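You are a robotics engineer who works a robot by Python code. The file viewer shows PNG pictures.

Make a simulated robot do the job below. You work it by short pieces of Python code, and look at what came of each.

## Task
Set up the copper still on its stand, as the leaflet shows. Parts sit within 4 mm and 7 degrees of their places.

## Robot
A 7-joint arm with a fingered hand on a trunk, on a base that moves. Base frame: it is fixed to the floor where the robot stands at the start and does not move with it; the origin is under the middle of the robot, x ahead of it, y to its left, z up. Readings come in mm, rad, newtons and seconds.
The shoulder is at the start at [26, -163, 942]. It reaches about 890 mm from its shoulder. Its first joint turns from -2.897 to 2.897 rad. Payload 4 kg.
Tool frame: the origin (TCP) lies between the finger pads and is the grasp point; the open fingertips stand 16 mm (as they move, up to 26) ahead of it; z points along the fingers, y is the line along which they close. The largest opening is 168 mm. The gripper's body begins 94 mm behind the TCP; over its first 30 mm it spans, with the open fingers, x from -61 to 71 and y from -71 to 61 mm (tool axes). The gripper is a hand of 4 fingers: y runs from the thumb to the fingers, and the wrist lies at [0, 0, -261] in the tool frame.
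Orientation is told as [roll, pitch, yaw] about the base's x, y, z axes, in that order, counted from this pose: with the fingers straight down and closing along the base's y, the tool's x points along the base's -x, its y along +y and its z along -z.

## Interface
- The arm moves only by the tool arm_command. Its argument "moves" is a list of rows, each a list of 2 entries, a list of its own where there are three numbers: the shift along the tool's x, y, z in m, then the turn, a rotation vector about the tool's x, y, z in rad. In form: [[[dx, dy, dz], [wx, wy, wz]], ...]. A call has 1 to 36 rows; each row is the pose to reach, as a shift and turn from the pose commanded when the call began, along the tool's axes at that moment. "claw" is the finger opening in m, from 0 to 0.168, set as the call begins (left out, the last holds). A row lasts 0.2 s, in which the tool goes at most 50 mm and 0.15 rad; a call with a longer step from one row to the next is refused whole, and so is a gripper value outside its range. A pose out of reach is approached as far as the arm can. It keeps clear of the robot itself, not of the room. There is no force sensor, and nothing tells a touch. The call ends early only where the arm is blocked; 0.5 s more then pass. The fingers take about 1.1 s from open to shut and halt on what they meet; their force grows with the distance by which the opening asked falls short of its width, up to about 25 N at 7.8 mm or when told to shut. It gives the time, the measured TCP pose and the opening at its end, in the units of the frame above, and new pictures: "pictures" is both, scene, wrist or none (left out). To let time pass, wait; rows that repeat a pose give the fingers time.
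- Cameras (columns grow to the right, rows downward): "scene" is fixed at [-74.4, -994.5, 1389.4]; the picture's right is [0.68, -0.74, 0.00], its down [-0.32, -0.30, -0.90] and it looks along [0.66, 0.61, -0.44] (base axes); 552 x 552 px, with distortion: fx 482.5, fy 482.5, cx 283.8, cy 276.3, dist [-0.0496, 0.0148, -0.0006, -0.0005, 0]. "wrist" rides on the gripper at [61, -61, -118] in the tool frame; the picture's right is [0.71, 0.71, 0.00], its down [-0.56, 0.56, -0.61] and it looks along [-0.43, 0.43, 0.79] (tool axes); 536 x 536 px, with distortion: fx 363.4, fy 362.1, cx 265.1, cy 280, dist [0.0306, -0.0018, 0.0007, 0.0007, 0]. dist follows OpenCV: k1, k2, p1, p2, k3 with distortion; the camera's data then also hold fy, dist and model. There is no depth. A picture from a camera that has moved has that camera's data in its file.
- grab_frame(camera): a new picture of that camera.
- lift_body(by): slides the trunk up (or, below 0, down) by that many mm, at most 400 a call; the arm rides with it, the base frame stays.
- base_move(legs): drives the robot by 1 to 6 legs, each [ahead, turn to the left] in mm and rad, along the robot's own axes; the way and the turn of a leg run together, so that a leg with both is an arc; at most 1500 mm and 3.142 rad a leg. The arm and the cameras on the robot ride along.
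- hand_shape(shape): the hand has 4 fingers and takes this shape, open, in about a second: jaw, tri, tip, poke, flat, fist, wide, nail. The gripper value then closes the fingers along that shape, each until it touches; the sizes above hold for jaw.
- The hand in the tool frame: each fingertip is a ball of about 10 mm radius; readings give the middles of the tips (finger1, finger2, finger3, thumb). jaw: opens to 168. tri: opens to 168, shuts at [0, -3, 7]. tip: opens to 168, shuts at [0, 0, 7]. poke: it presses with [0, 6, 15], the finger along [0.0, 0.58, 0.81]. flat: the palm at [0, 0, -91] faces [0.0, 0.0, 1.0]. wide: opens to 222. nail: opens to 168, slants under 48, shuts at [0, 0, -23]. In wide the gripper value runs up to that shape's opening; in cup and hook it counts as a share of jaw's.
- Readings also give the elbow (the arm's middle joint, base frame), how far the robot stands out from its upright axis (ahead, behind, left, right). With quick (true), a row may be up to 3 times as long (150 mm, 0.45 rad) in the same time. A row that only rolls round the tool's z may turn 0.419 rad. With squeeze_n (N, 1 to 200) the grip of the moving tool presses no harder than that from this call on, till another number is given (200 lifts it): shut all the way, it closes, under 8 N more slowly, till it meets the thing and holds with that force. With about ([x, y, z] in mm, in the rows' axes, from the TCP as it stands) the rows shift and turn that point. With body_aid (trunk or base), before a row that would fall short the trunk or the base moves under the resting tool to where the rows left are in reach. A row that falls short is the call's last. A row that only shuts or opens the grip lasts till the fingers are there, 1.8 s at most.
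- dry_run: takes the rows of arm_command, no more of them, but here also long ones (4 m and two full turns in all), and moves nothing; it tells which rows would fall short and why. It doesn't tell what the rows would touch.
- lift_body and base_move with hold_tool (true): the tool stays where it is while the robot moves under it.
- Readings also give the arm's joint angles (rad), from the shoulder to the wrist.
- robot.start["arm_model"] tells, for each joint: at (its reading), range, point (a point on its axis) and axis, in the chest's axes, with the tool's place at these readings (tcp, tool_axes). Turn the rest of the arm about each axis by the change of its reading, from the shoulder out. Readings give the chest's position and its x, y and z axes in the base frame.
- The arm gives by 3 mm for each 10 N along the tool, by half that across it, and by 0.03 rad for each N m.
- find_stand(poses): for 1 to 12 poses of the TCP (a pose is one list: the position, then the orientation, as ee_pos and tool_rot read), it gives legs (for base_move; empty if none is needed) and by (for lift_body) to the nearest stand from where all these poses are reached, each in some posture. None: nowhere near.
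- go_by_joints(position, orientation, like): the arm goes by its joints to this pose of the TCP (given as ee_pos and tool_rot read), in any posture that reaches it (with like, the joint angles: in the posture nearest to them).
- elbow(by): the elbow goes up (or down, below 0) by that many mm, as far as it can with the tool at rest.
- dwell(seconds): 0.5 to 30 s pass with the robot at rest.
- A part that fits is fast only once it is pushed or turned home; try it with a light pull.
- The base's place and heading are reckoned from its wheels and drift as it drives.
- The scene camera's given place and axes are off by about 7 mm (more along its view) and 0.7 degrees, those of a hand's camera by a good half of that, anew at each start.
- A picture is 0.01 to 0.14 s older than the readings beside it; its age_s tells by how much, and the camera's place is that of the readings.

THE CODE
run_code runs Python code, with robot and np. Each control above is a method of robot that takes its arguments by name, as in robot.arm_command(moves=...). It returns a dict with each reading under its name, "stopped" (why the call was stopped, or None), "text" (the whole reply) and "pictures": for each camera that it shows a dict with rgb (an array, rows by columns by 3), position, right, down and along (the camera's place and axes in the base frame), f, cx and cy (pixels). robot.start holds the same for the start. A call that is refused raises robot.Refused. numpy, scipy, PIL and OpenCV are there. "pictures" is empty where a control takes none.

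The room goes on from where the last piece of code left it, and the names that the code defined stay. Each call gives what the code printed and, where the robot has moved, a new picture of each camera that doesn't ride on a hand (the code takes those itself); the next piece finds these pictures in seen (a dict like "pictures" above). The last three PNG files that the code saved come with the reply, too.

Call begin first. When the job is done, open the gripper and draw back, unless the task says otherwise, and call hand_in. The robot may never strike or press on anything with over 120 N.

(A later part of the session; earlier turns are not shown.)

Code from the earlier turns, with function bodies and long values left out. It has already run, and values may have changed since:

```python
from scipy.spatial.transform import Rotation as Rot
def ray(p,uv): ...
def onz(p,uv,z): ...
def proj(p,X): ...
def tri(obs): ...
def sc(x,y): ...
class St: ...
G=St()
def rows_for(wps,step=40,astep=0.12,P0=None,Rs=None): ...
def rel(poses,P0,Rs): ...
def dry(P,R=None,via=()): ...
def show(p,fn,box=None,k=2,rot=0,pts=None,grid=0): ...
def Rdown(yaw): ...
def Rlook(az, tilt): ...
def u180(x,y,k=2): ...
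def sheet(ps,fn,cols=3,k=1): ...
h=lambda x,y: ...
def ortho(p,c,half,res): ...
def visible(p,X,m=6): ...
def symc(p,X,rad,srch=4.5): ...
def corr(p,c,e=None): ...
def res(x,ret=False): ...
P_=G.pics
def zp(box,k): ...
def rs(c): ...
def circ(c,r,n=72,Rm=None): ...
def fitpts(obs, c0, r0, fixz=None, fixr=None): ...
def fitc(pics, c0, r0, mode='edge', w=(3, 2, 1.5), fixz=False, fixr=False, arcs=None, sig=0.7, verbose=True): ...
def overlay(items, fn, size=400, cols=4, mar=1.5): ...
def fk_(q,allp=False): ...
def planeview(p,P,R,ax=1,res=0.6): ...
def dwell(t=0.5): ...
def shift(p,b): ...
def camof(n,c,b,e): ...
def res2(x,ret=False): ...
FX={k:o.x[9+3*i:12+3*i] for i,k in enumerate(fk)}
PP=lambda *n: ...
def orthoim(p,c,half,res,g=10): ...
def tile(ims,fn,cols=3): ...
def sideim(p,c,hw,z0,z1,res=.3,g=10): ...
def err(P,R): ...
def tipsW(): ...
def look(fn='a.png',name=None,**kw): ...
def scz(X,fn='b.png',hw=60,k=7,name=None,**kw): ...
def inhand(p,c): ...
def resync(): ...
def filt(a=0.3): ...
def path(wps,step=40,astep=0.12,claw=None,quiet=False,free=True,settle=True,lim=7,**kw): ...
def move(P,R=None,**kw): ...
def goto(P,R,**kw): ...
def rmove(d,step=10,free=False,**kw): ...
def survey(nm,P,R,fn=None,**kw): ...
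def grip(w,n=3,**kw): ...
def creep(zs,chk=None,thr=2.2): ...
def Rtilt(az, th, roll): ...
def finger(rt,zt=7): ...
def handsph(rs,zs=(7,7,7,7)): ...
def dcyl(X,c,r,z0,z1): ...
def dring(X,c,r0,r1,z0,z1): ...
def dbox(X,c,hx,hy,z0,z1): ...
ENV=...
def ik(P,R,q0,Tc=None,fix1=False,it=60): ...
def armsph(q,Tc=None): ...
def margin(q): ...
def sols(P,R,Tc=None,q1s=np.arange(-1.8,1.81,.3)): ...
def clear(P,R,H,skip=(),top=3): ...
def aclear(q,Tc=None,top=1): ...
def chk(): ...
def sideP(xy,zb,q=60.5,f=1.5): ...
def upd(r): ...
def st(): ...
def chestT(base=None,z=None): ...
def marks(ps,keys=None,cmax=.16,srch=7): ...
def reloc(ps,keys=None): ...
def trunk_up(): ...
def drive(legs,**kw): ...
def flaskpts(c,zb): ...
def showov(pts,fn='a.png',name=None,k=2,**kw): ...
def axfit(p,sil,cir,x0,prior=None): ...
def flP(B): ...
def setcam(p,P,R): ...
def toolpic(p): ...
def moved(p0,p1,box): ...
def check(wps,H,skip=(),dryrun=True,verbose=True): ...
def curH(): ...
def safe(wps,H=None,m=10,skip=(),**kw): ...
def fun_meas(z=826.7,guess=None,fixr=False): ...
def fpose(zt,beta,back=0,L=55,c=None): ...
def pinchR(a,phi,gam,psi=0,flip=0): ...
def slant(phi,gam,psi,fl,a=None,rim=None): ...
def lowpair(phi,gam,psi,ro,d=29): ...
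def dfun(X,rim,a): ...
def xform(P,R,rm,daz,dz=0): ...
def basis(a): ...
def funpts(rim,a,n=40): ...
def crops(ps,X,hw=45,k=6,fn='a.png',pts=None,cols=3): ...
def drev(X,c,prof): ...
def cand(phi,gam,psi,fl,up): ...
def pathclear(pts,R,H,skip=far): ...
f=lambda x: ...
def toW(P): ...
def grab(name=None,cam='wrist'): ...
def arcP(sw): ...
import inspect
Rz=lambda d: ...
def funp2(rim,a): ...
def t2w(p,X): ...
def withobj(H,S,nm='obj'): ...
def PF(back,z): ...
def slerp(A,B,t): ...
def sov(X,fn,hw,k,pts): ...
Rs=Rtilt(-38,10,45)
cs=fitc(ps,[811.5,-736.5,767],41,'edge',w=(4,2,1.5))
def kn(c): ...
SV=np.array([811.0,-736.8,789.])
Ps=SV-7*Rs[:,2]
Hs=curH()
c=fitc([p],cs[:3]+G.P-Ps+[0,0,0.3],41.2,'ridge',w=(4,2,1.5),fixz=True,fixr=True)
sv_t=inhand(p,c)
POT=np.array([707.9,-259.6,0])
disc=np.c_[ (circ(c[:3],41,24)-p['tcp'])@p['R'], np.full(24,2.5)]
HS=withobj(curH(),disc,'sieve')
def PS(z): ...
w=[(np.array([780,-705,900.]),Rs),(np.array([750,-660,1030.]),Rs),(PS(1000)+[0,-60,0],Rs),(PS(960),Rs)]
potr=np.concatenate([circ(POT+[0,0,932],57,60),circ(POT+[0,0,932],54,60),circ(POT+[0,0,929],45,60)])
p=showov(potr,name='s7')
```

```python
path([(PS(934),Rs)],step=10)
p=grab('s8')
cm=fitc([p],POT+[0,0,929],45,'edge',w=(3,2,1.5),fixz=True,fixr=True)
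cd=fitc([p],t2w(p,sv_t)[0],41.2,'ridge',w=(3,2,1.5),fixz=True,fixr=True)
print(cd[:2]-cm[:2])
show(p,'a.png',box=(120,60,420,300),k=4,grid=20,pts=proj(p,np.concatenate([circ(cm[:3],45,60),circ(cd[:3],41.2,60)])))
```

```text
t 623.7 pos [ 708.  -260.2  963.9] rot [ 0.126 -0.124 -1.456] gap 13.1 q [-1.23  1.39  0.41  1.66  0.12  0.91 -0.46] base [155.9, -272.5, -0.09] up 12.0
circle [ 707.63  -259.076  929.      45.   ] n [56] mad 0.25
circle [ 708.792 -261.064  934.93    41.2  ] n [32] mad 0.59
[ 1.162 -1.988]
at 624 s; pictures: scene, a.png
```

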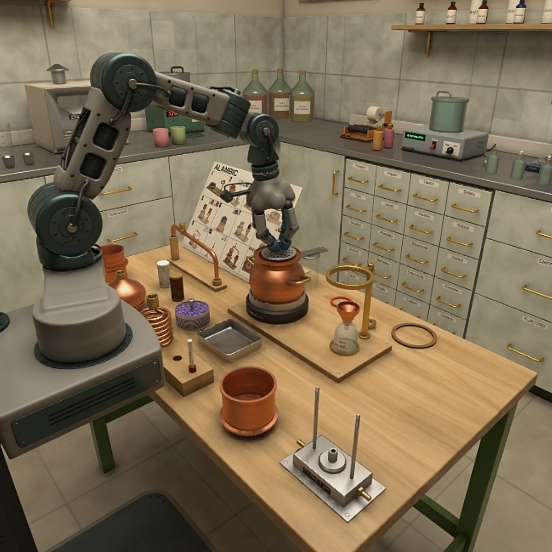

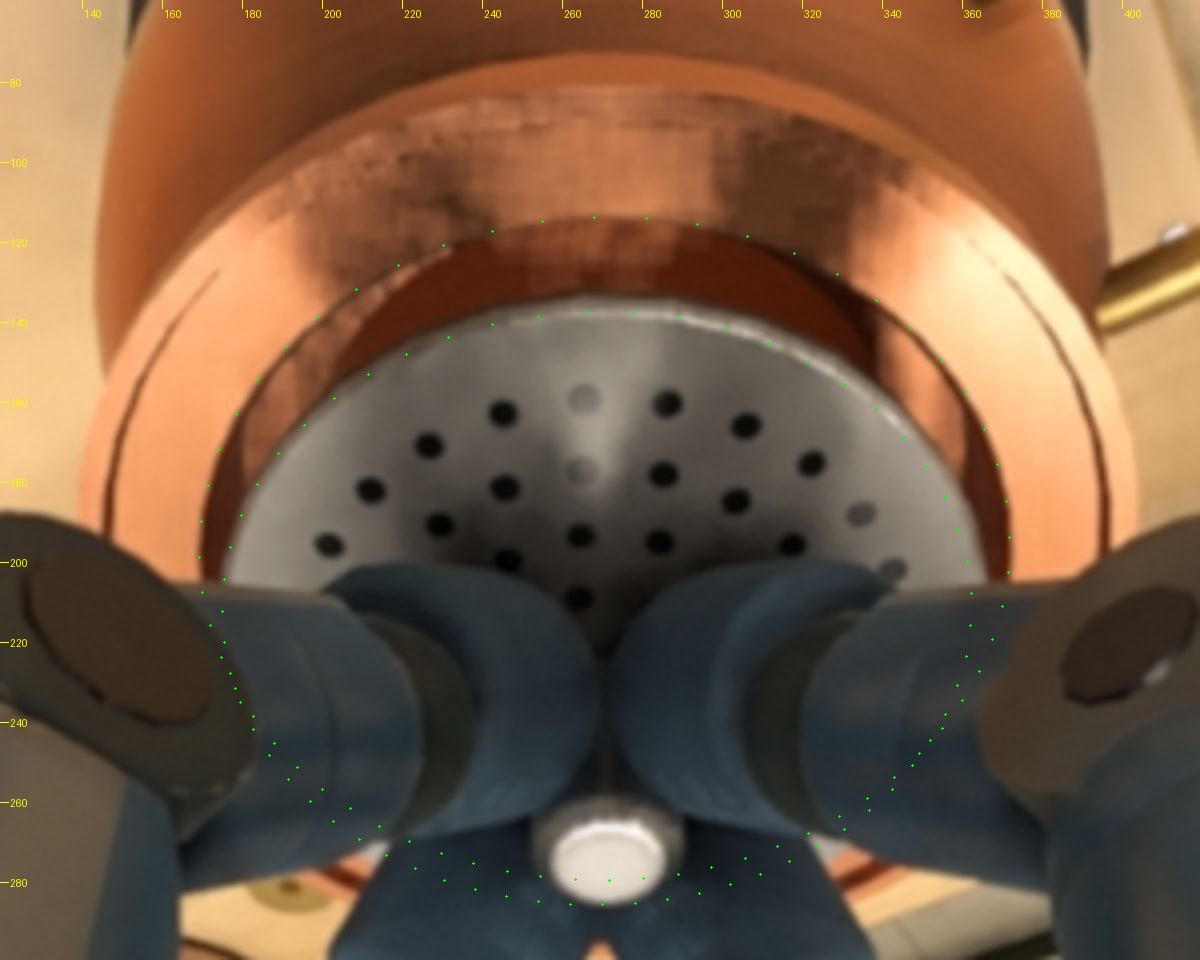

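```python
cor=np.array([-0.5,0.7,0])
for z in (928,920,914,911.5,910):
    path([(PS(z)+cor,Rs)],step=4,free=False,quiet=True)
    p=grab('s9'); print(z,G.r['finger_gap'],t2w(p,sv_t),(G.mP-G.P).round(1),(Rot.from_matrix(G.mR@G.R.T).as_rotvec()*1000).round(0),np.array(G.r['fingertips'])[:,2])
    if (G.mP-G.P)[2]>2.2: break
show(p,'a.png',box=(120,60,420,300),k=4,grid=20,pts=proj(p,np.concatenate([circ(cm[:3],45,60),circ(t2w(p,sv_t)[0],41.2,60)])))
```

```text
928 13.1 [[ 708.775 -258.887  927.681]] [ 1.3  0.2 -0. ] [-1. -2.  0.] [6.  6.1 5.2 6.6]
920 13.0 [[ 708.877 -259.427  919.759]] [ 1.  -0.7  0.5] [ 0. -1.  1.] [6.  6.1 5.2 6.6]
914 13.0 [[ 707.657 -258.764  913.985]] [-0.1 -0.1  0.4] [ 0. -1.  0.] [6.  6.1 5.2 6.6]
911.5 13.0 [[ 708.622 -259.256  912.125]] [ 1.4 -0.5  0.7] [ 0. -1.  1.] [6.  6.1 5.2 6.6]
910 13.1 [[ 708.135 -258.859  910.765]] [ 0.2 -0.1  0.8] [-0.  1. -1.] [6.  6.1 5.2 6.6]
at 630 s; pictures: scene, a.png
```

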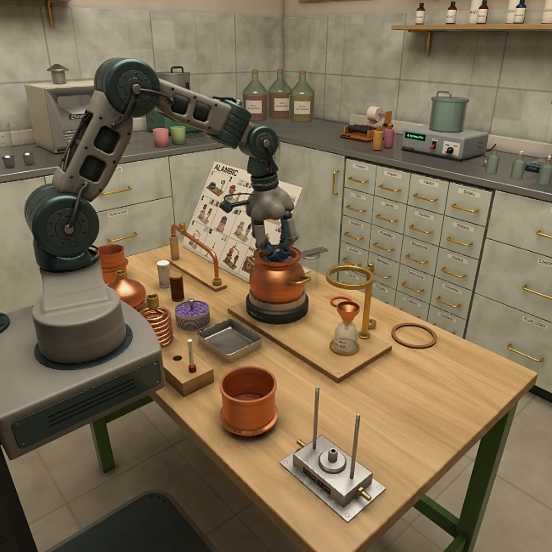

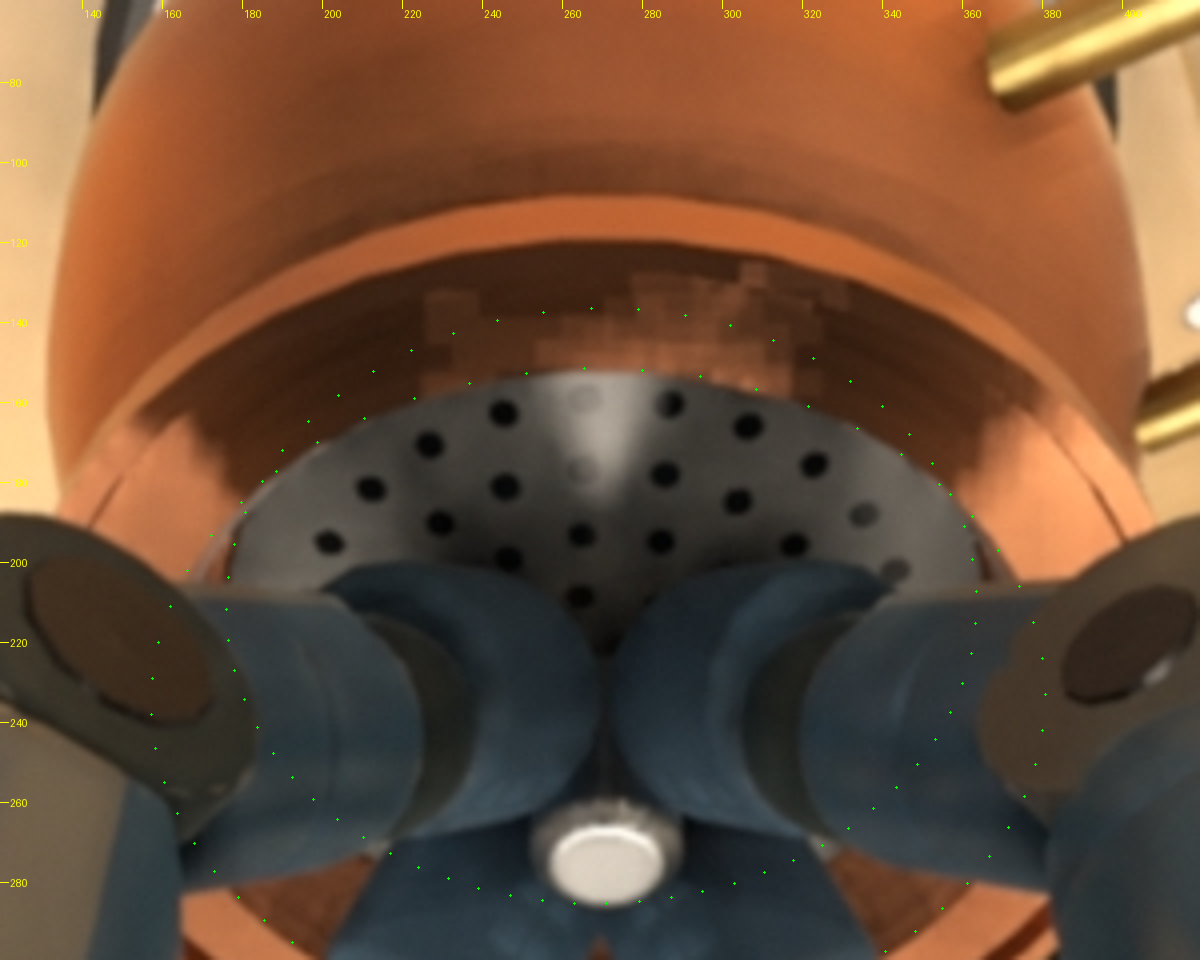

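```python
path([(PS(908.7)+cor,Rs)],step=4,free=False,quiet=True); print((G.mP-G.P).round(1),np.array(G.r['fingertips'])[:,2]); grab('s10')
grip(32,3); rmove([0,0,40],step=10)
grip(120,1); move(G.P+[-25,15,40],Rdown(-70))
p=grab('t0'); move(G.P+[0,-30,0],Rdown(10)); p=grab('t1')
ps=PP('t0','t1')
cm=fitc(ps,POT+[0,0,929],45,'edge',w=(3,2,1.5))
pk=crops(ps,POT+[0,0,920],hw=125,k=3,pts=np.concatenate([circ(POT+[0,0,910.2],41.4,60),circ(POT+[0,0,938.8],4.5,12)]),cols=2)
```

```text
[ 0.1 -0.6  2.1] [6.  6.1 5.2 6.6]
gap 32.4 [[25.9, 0.0, 6.2], [-0.1, 26.0, 6.0], [-25.6, -0.3, 5.7], [-0.4, -25.8, 7.0]] tcp [707.5, -259.6, 931.8]
t 633.9 pos [ 706.  -258.3  976.4] rot [ 0.124 -0.124 -1.458] gap 32.4 q [-1.24  1.4   0.39  1.63  0.12  0.96 -0.47] base [155.9, -272.5, -0.09] up 12.0
gap 119.1 [[69.5, 0.9, 7.7], [0.0, 69.2, 7.6], [-69.8, -0.7, 7.5], [1.2, -69.0, 6.2]] tcp [706.6, -258.2, 971.7]
t 636.6 pos [ 683.  -244.2 1016.4] rot [ 0.001  0.    -1.226] gap 119.1 q [-1.14  1.34  0.34  1.55 -0.01  1.26 -0.62] base [155.9, -272.5, -0.09] up 12.0
t 639.9 pos [ 682.9 -272.1 1016.2] rot [ 0.005 -0.001  0.174] gap 119.1 q [-1.1   1.36  0.35  1.54 -0.02  1.25 -2.08] base [155.9, -272.5, -0.09] up 12.0
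circle [ 706.879 -258.988  930.468   44.634] n [89, 90] mad 0.27
at 640 s; pictures: scene, a.png
```

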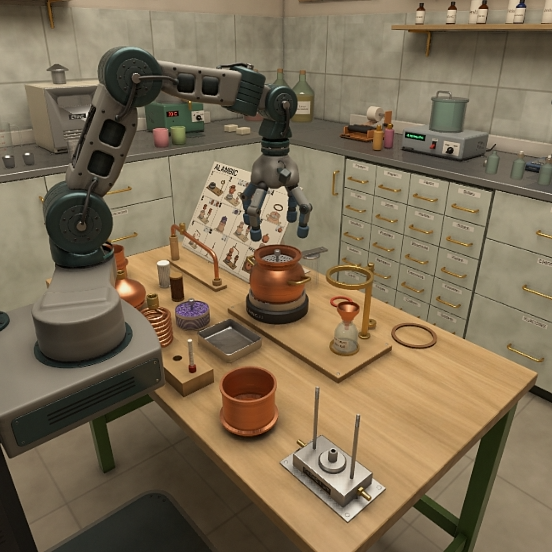

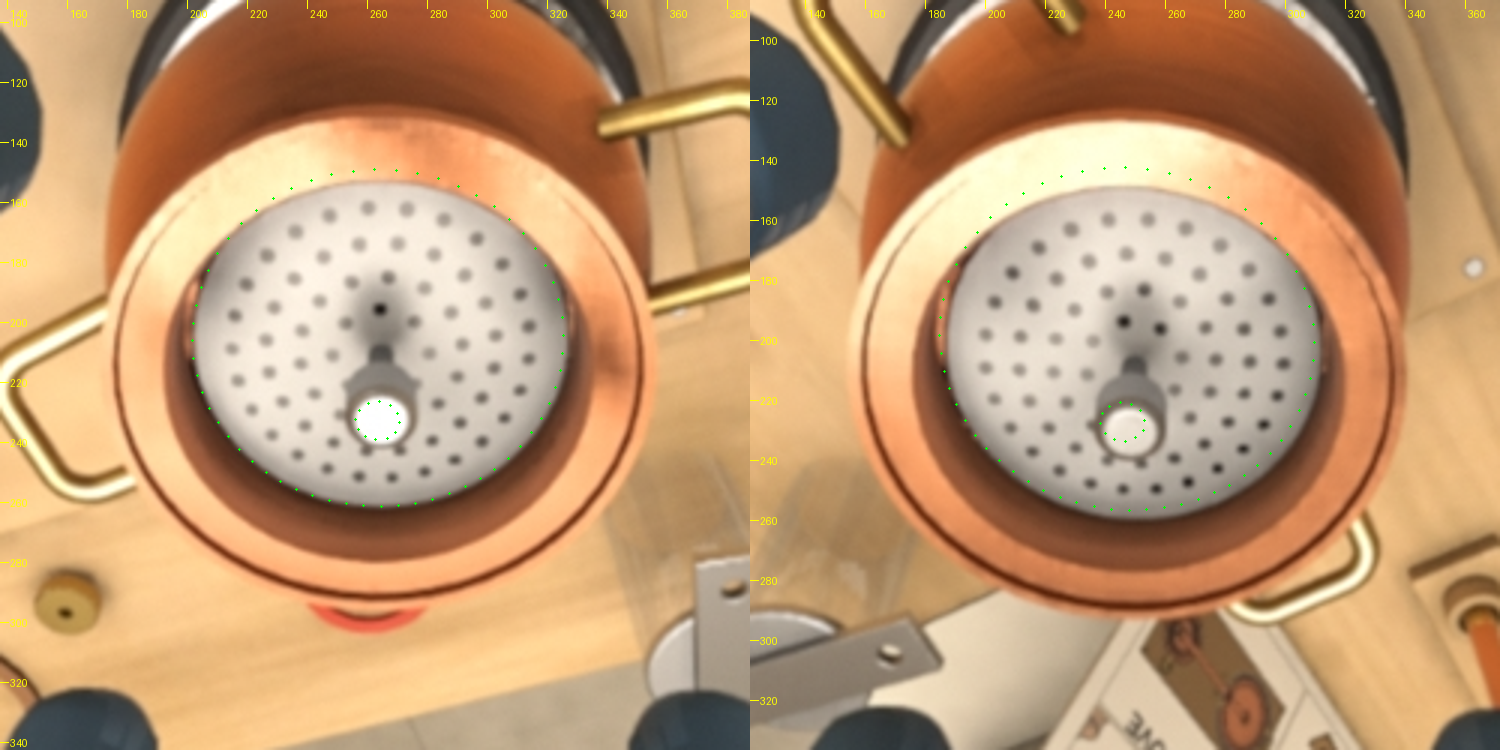

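```python
ENV['sieve']=lambda X:dcyl(X,POT,7,908,939)
print({k:np.round(v,1) for k,v in FX.items()})
move(np.array([690,-330,1060.]),Rdown(-50))
upd(robot.hand_shape(shape='nail')); print(G.r['fingertips'],G.r['finger_gap'])
for w_ in (60,48,30,20,10,0):
    grip(w_,4,squeeze_n=200)
    if w_ in (20,):
        look('a.png',k=1.5); sov(G.mP+[0,0,30],'b.png',70,6,None)
```

```text
{'coil': array([ 403.6, -188.1,  909. ]), 'funnel': array([ 395.6, -269.7,  826.3]), 'knob': array([ 537.6, -136.1,  828.1]), 'lring': array([ 686.3, -481.3,  781.3]), 'nut': array([ 437.8, -114.9,  777.9]), 'nut2': array([ 823.9, -460.8,  778.3]), 'onion': array([465.9,  54.3, 859.6]), 'psock': array([718. , 129.3, 904.6]), 'red': array([ 870.1, -339.9,  764.8]), 's1': array([ 636.3, -170.6,  780. ]), 's2': array([ 795. , -186.7,  780.9]), 's3': array([ 601.3, -528.8,  780.5]), 's4': array([ 760.8, -544.1,  780. ]), 'thermo': array([ 390.2, -327.4,  870.6]), 'white': array([608.4,  78.5, 831.5])}
t 642.7 pos [ 689.  -330.1 1061. ] rot [ 0.004 -0.003 -0.872] gap 119.1 q [-0.98  1.35  0.36  1.37 -0.01  1.4  -1.14] base [155.9, -272.5, -0.09] up 12.0
[[122.8, 0.0, -11.7], [0.7, 94.4, 6.1], [-119.3, 0.1, -8.6], [-0.2, -94.1, 7.8]] 167.6
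gap 60.4 [[123.3, -0.3, -12.9], [0.2, 38.9, -8.1], [-123.9, 0.4, -12.9], [0.3, -39.2, -7.6]] tcp [689.7, -329.9, 1056.3]
gap 48.5 [[124.2, 0.3, -12.2], [0.0, 33.8, -21.9], [-123.9, 0.4, -12.9], [0.0, -33.1, -22.3]] tcp [689.7, -329.9, 1056.3]
gap 29.6 [[124.2, 0.3, -12.2], [0.2, 23.3, -24.5], [-123.9, 0.4, -12.9], [-0.2, -25.0, -22.9]] tcp [689.7, -329.9, 1056.3]
gap 20.1 [[123.4, 0.3, -13.2], [0.3, 19.6, -24.2], [-123.9, 0.4, -12.9], [-0.4, -20.1, -23.9]] tcp [689.7, -329.9, 1056.3]
gap 10.5 [[123.4, 0.3, -13.2], [0.1, 13.8, -23.1], [-123.9, 0.4, -12.9], [-0.1, -15.0, -23.3]] tcp [689.7, -329.9, 1056.3]
gap 0.0 [[109.1, 0.2, -1.0], [0.4, 5.6, -24.3], [-109.0, -0.6, -1.1], [-1.0, -5.8, -25.8]] tcp [689.7, -329.9, 1056.3]
at 655 s; pictures: scene, a.png, b.png
```

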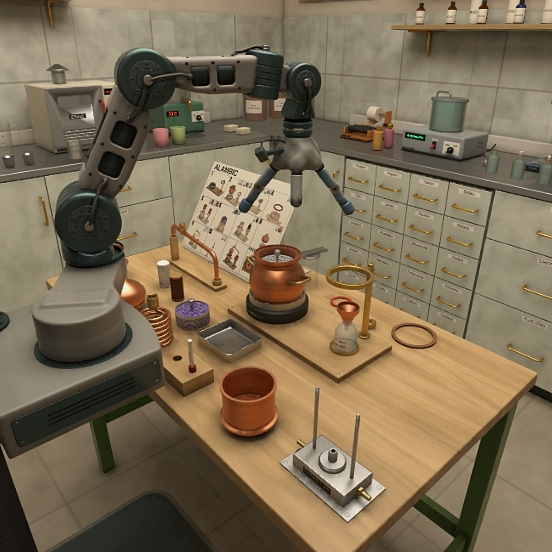

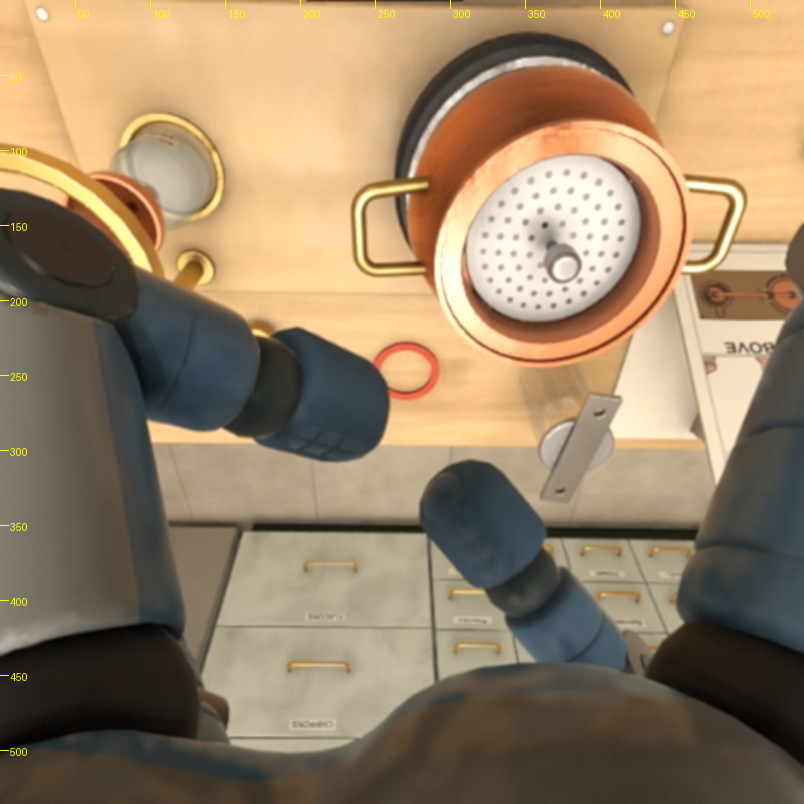

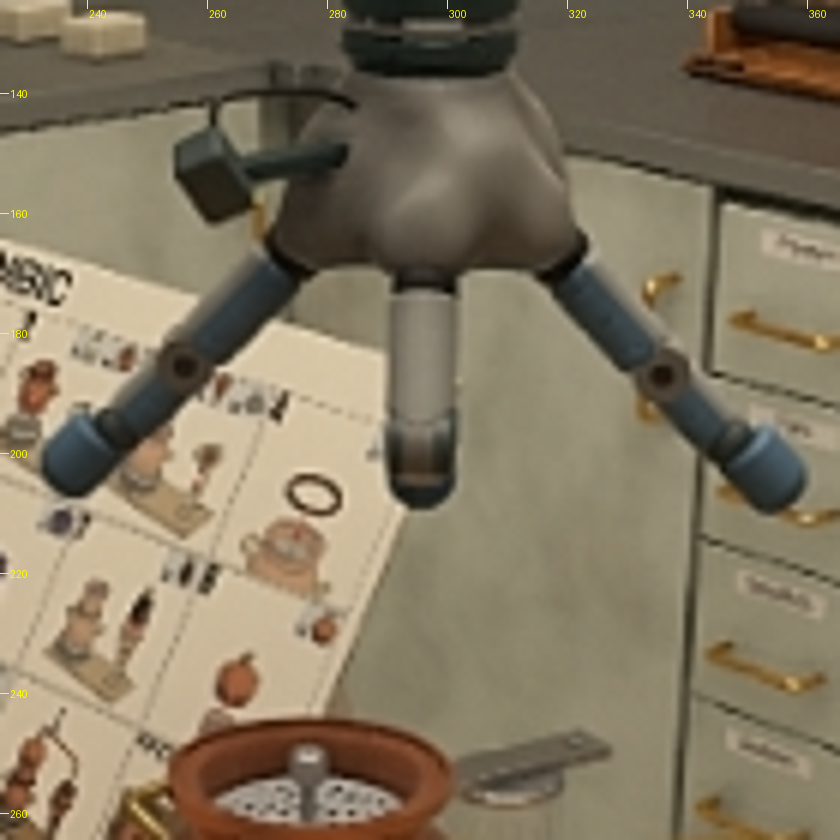

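```python
grip(120,3)
Hn=handsph((124,70,124,70),(-13,7,-13,7))
safe([(np.array([790,-560,1040.]),Rdown(-50))],Hn,m=20); grab('u0')
for al in (130,140,150,160,-100,-110):
    g=np.array([857,-561.8,0])+48.5*np.array([np.cos(np.radians(al)),np.sin(np.radians(al)),0])+[0,0,750.5]
    for yaw in (al-90,al+90):
        R=Rdown(yaw); Hq=handsph((133,20,133,20),(-24,-24,-24,-24))
        ss=sols(g,R,q1s=np.arange(-1.5,.61,.3))
        print(al,yaw,clear(g,R,Hq,['table'],2),[(round(q[0],1),aclear(q)[0][0]) for q in ss])
```

```text
gap 119.3 [[123.9, -0.4, -12.2], [-0.3, 69.5, 6.8], [-124.2, -1.0, -11.9], [-0.1, -68.6, 7.6]] tcp [689.7, -329.9, 1056.3]
t 658.6 pos [ 793.3 -561.7 1038. ] rot [-0.002  0.002 -0.87 ] gap 119.3 q [-0.14  0.66  0.88  0.6   0.01  1.66 -1.33] base [155.9, -272.5, -0.09] up 12.0
130 40 [(4.7, 'board', 'f1'), (13.8, 'post', 'f1')] [(np.float64(-0.3), 26.9), (np.float64(0.0), 31.7), (np.float64(0.3), 33.1), (np.float64(0.6), 31.9)]
130 220 [(4.7, 'board', 'f3'), (13.8, 'post', 'f3')] [(np.float64(-0.3), 26.9), (np.float64(0.0), 31.7), (np.float64(0.3), 33.0), (np.float64(0.6), 31.9)]
140 50 [(-7.2, 'post', 'f1'), (-0.9, 'board', 'f1')] [(np.float64(0.0), 30.8), (np.float64(0.3), 31.8), (np.float64(0.6), 31.4)]
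140 230 [(-7.2, 'post', 'f3'), (-0.9, 'board', 'f3')] [(np.float64(-0.3), 26.1), (np.float64(0.0), 30.8), (np.float64(0.3), 31.8), (np.float64(0.6), 31.4)]
150 60 [(-5.5, 'post', 'f1'), (-4.6, 'board', 'f1')] [(np.float64(0.6), 31.9)]
150 240 [(-5.5, 'post', 'f3'), (-4.6, 'board', 'f3')] [(np.float64(-0.3), 26.3), (np.float64(0.0), 31.2), (np.float64(0.3), 32.2), (np.float64(0.6), 31.9)]
160 70 [(-6.8, 'board', 'f1'), (15.7, 'post', 'f1')] [(np.float64(-0.3), 27.6), (np.float64(0.0), 32.9)]
160 250 [(-6.8, 'board', 'f3'), (2.2, 'post', 'cam')] [(np.float64(-0.3), 27.6), (np.float64(0.0), 32.8), (np.float64(0.3), 34.1), (np.float64(0.6), 34.1)]
-100 -190 [(26.0, 'board', 'f2'), (64.3, 'lring', 'f2')] []
-100 -10 [(26.0, 'board', 'f0'), (64.3, 'lring', 'f0')] []
-110 -200 [(1.8, 'board', 'f2'), (40.4, 'lring', 'f2')] [(np.float64(0.3), 49.5), (np.float64(0.6), 42.6)]
-110 -20 [(1.8, 'board', 'f0'), (40.4, 'lring', 'f0')] [(np.float64(0.3), 49.6), (np.float64(0.6), 42.7)]
at 659 s; pictures: scene
```

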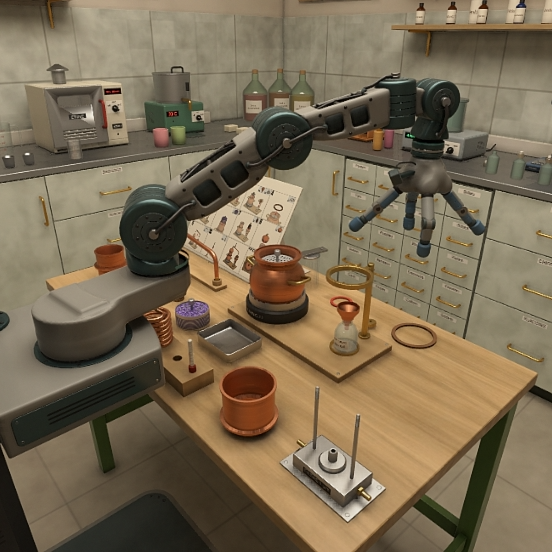

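```python
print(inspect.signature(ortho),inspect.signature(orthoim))
ENV['nut2']=lambda X:dcyl(X,(823.9,-460.8),13,764,779)
safe([(np.array([815,-590,1000.]),Rdown(-20))],Hn,m=20); grab('u1')
ps=PP('u0','u1','s1','m1')
g1=fitc(ps,[857,-561.8,768],53,'edge',w=(3,2,1.5)); g2=fitc(ps,[857,-561.8,768],44,'edge',w=(3,2,1.5))
show(P_['u0'],'a.png',k=2,grid=50)
pk=crops(ps,g1[:3],hw=75,k=4,cols=2,fn='b.png',pts=np.concatenate([circ(g1[:3],g1[3],40),circ(g2[:3],g2[3],40)]))
```

```text
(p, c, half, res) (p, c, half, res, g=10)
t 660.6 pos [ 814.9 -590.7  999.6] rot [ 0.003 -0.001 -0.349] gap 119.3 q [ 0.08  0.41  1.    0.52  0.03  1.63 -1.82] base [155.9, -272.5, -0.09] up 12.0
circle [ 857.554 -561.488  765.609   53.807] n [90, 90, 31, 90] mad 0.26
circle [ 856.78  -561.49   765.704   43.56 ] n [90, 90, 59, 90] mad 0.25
at 661 s; pictures: scene, a.png, b.png
```

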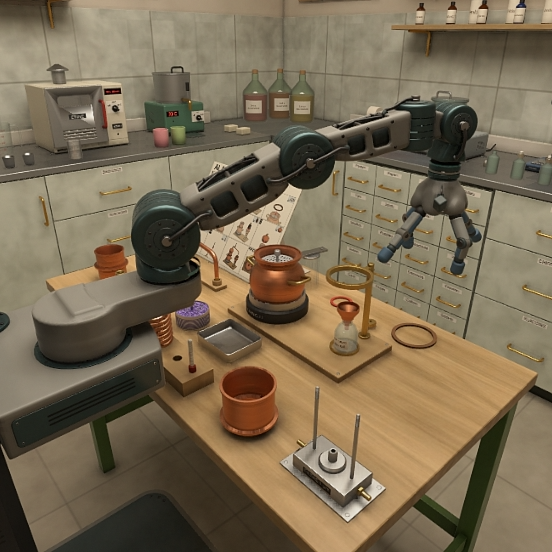

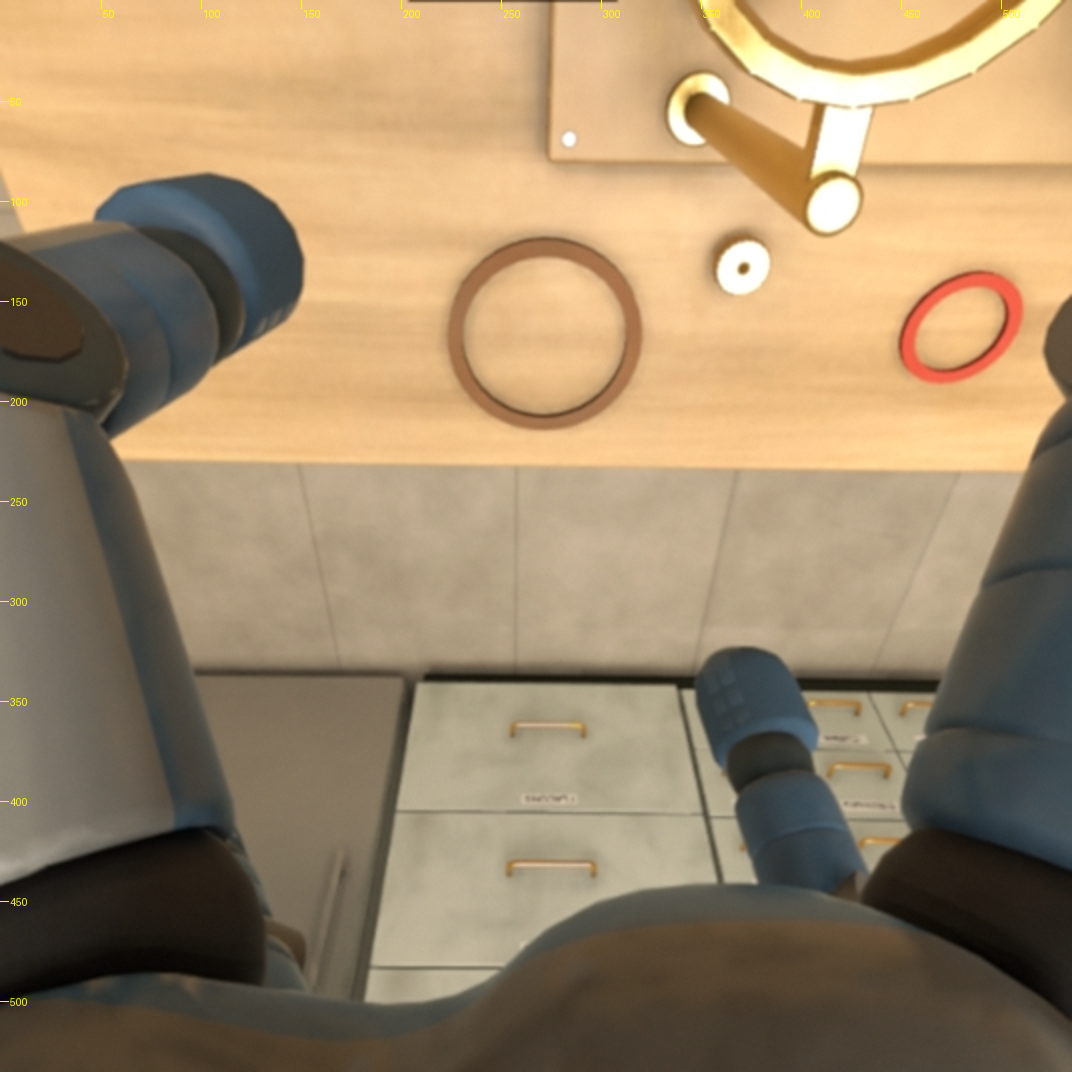

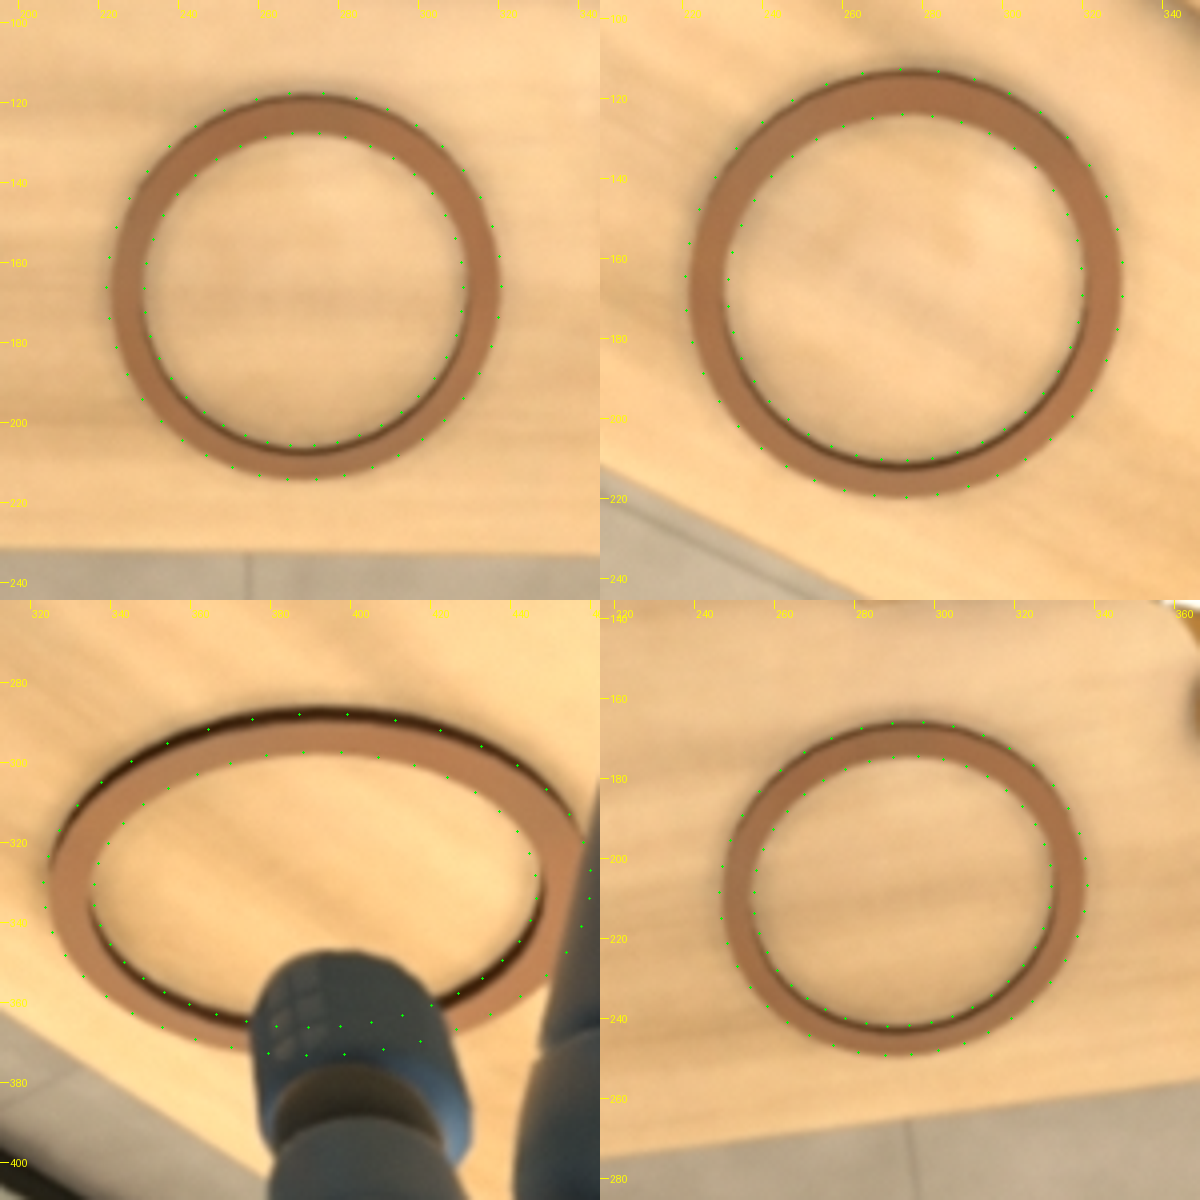

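```python
p=P_['u0']; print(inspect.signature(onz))
e1=onz(p,h(130,461),764.5); e2=onz(p,h(1010,471),764.5); print(e1,e2, onz(p,h(549,160),779.5),onz(p,h(1000,164),779.5))
GK=np.array([857.1,-561.5,0]); Hq=handsph((133,20,133,20),(-24,-24,-24,-24)); Hq2=handsph((100,14,100,14),(-24,-24,-24,-24))
print(np.round(finger(20,-24)).tolist())
def gpose(al,yaw):
    return GK+48.7*np.array([np.cos(np.radians(al)),np.sin(np.radians(al)),0])+[0,0,750.5],Rdown(yaw)
for al in (90,100,110,115,120,125,130,180,185,190,-115,-110,-105):
    for yaw in (al-90,al-270 if al>0 else al+90):
        g,R=gpose(al,yaw)
        print(al,yaw,g[:2].round(0),round(np.hypot(g[0]-215.5,g[1]+278)),clear(g,R,Hq,['table'],3),(g+133*R[:,0])[:2].round(0),(g-133*R[:,0])[:2].round(0))
```

```text
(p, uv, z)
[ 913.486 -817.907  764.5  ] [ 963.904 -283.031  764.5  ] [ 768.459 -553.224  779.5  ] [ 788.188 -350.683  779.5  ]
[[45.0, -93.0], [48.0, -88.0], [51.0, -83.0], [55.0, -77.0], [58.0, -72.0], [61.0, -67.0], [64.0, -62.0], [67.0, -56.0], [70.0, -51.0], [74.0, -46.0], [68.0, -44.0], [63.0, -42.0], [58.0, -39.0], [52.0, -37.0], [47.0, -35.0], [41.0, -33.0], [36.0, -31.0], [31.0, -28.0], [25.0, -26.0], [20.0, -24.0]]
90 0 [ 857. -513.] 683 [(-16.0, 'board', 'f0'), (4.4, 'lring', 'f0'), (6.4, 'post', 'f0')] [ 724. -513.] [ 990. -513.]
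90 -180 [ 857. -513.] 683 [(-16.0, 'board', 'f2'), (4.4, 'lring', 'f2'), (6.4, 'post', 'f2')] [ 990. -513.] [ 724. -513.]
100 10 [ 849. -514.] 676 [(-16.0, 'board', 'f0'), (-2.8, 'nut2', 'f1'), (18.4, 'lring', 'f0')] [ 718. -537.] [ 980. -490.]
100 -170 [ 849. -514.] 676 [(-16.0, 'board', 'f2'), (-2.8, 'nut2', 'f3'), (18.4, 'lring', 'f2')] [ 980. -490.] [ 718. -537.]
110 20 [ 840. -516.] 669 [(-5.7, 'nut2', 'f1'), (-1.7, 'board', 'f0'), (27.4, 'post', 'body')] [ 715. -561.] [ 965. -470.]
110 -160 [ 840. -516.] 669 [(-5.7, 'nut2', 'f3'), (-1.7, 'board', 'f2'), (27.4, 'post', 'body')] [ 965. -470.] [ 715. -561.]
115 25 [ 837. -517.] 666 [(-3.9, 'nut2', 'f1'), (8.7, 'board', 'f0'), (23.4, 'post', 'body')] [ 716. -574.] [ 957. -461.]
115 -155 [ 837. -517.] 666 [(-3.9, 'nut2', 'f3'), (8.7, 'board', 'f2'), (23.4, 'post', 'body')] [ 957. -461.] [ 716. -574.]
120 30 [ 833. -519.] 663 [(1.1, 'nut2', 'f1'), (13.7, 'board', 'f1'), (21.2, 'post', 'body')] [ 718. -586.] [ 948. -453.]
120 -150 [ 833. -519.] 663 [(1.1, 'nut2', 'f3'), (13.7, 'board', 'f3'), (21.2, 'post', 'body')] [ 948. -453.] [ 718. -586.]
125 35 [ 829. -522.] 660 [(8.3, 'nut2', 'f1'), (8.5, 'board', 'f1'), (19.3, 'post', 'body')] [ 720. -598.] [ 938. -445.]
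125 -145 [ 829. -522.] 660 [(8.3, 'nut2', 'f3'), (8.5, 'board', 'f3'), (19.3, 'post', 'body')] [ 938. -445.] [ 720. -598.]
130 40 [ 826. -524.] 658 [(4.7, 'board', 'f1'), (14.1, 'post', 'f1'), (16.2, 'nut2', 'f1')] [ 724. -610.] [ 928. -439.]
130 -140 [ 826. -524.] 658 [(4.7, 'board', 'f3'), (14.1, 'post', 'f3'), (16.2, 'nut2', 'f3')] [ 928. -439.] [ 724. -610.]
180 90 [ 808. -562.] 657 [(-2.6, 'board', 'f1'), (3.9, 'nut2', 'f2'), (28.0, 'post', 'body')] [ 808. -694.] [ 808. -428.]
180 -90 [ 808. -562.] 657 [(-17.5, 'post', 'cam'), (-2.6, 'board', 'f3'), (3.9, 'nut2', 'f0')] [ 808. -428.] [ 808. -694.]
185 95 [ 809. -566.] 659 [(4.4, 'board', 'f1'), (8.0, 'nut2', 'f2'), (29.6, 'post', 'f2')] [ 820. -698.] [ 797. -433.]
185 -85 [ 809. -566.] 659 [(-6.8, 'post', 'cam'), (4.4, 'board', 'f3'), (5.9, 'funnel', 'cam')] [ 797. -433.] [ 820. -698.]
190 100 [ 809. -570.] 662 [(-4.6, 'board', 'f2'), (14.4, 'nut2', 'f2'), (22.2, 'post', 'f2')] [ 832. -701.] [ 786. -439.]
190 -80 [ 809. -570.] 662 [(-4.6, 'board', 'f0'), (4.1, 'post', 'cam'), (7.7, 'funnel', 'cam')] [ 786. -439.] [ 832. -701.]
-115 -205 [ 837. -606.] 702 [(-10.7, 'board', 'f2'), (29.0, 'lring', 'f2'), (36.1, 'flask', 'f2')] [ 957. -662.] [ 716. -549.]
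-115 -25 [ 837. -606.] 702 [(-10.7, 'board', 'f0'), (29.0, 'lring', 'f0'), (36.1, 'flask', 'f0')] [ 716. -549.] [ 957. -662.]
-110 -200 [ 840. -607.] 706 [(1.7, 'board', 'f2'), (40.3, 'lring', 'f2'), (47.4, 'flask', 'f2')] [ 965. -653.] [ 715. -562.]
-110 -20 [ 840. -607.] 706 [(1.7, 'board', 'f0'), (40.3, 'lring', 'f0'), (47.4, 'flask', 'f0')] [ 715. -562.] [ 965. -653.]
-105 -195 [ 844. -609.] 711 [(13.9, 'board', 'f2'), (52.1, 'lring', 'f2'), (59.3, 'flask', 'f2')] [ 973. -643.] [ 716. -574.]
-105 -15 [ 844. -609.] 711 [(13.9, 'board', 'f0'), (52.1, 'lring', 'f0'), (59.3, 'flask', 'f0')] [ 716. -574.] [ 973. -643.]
at 661 s; pictures: none, as the robot has not moved
```

```python
Pk,Rk=gpose(125,-145)
grip(20,4,squeeze_n=200); Hn=curH()
w=[(np.array([825,-560,1030.]),Rdown(-70)),(np.array([Pk[0],Pk[1],1020.]),Rk),(Pk+[0,0,150],Rk),(Pk+[0,0,30],Rk)]
print(check(w,Hn))
safe(w[:3],Hn,m=12); print(aclear(np.array(G.r['joint angles'])),G.r['elbow'])
gk=np.concatenate([circ(GK+[0,0,767.5],53,60),circ(GK+[0,0,767.5],44.3,60)])
showov(gk,name='u2')
```

```text
gap 19.8 [[123.9, -0.4, -12.2], [0.6, 19.5, -24.0], [-123.0, -0.2, -11.7], [-0.6, -18.7, -22.3]] tcp [815.4, -590.7, 994.9]
[ 825. -560. 1030.] [(49.1, 'uring', 'f0'), (66.3, 'arm_', 'f0')]
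[ 829. -522. 1020.] [(86.5, 'post', 'f0'), (94.0, 'arm_', 'f0')]
[ 829. -522.  900.] [(24.6, 'post', 'f3'), (29.3, 'arm_', 'f3')]
[ 829. -522.  780.] [(17.2, 'table', 'f2'), (19.3, 'post', 'body')]
every row is in reach
17.2
t 668.4 pos [ 827.8 -522.1  901.4] rot [ 0.001 -0.001 -2.534] gap 19.2 q [-0.1   0.52  0.93  1.    0.    1.22  0.46] base [155.9, -272.5, -0.09] up 12.0
[(142.8, 'coil', 'upper')] [578.1, -388.3, 1222.9]
at 668 s; pictures: scene, a.png
```

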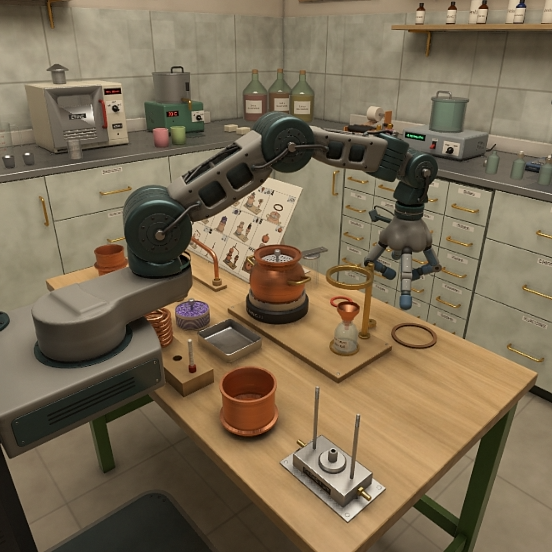

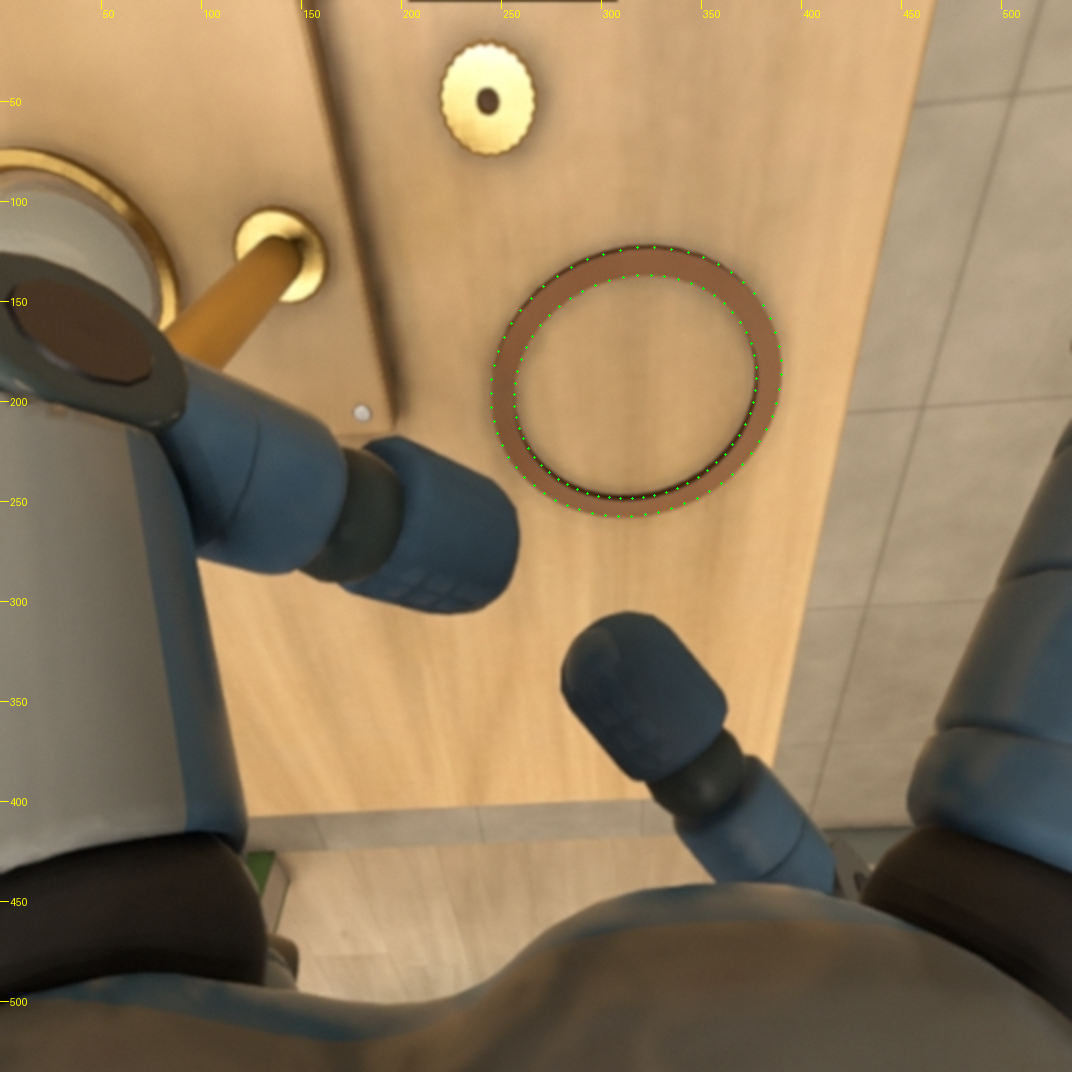

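```python
print(fitc([P_['u2']],[823.9,-460.8,778.3],15,'edge',w=(4,2),fixz=True))
for dz in (90,50,22):
    path([(Pk+[0,0,dz],Rk)],step=20); print(aclear(np.array(G.r['joint angles']),top=2),G.r['elbow'])
p=showov(np.concatenate([gk,tipsW()]),name='u3'); print(fitc([p],GK+[0,0,767.5],53,'edge',w=(3,2),fixz=True))
sov(G.mP+[-60,30,130],'b.png',100,4,None)
```

```text
circle [ 823.824 -460.122  778.3     12.482] n [63] mad 0.14
[ 823.824 -460.122  778.3     12.482]
t 670.2 pos [ 827.6 -523.5  841.9] rot [-0.001 -0.001 -2.534] gap 19.2 q [-0.1   0.52  1.03  1.02  0.    1.09  0.46] base [155.9, -272.5, -0.09] up 12.0
[(106.5, 'post', 'fore2'), (116.1, 'arm_', 'fore2')] [590.0, -391.2, 1198.7]
t 671.7 pos [ 828.9 -522.1  802.1] rot [ 0.002  0.    -2.536] gap 19.2 q [-0.09  0.51  1.11  1.02  0.    1.01  0.46] base [155.9, -272.5, -0.09] up 12.0
[(72.7, 'post', 'fore2'), (82.5, 'arm_', 'fore2')] [599.0, -394.8, 1175.9]
t 673.0 pos [ 828.6 -520.1  771.4] rot [ 0.     0.001 -2.524] gap 19.2 q [-0.08  0.49  1.18  1.    0.    0.96  0.46] base [155.9, -272.5, -0.09] up 12.0
[(48.8, 'post', 'fore2'), (58.9, 'arm_', 'fore2')] [603.6, -395.6, 1162.5]
circle [ 857.167 -563.018  767.5     53.685] n [54] mad 0.14
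[ 857.167 -563.018  767.5     53.685]
at 673 s; pictures: scene, a.png, b.png
```

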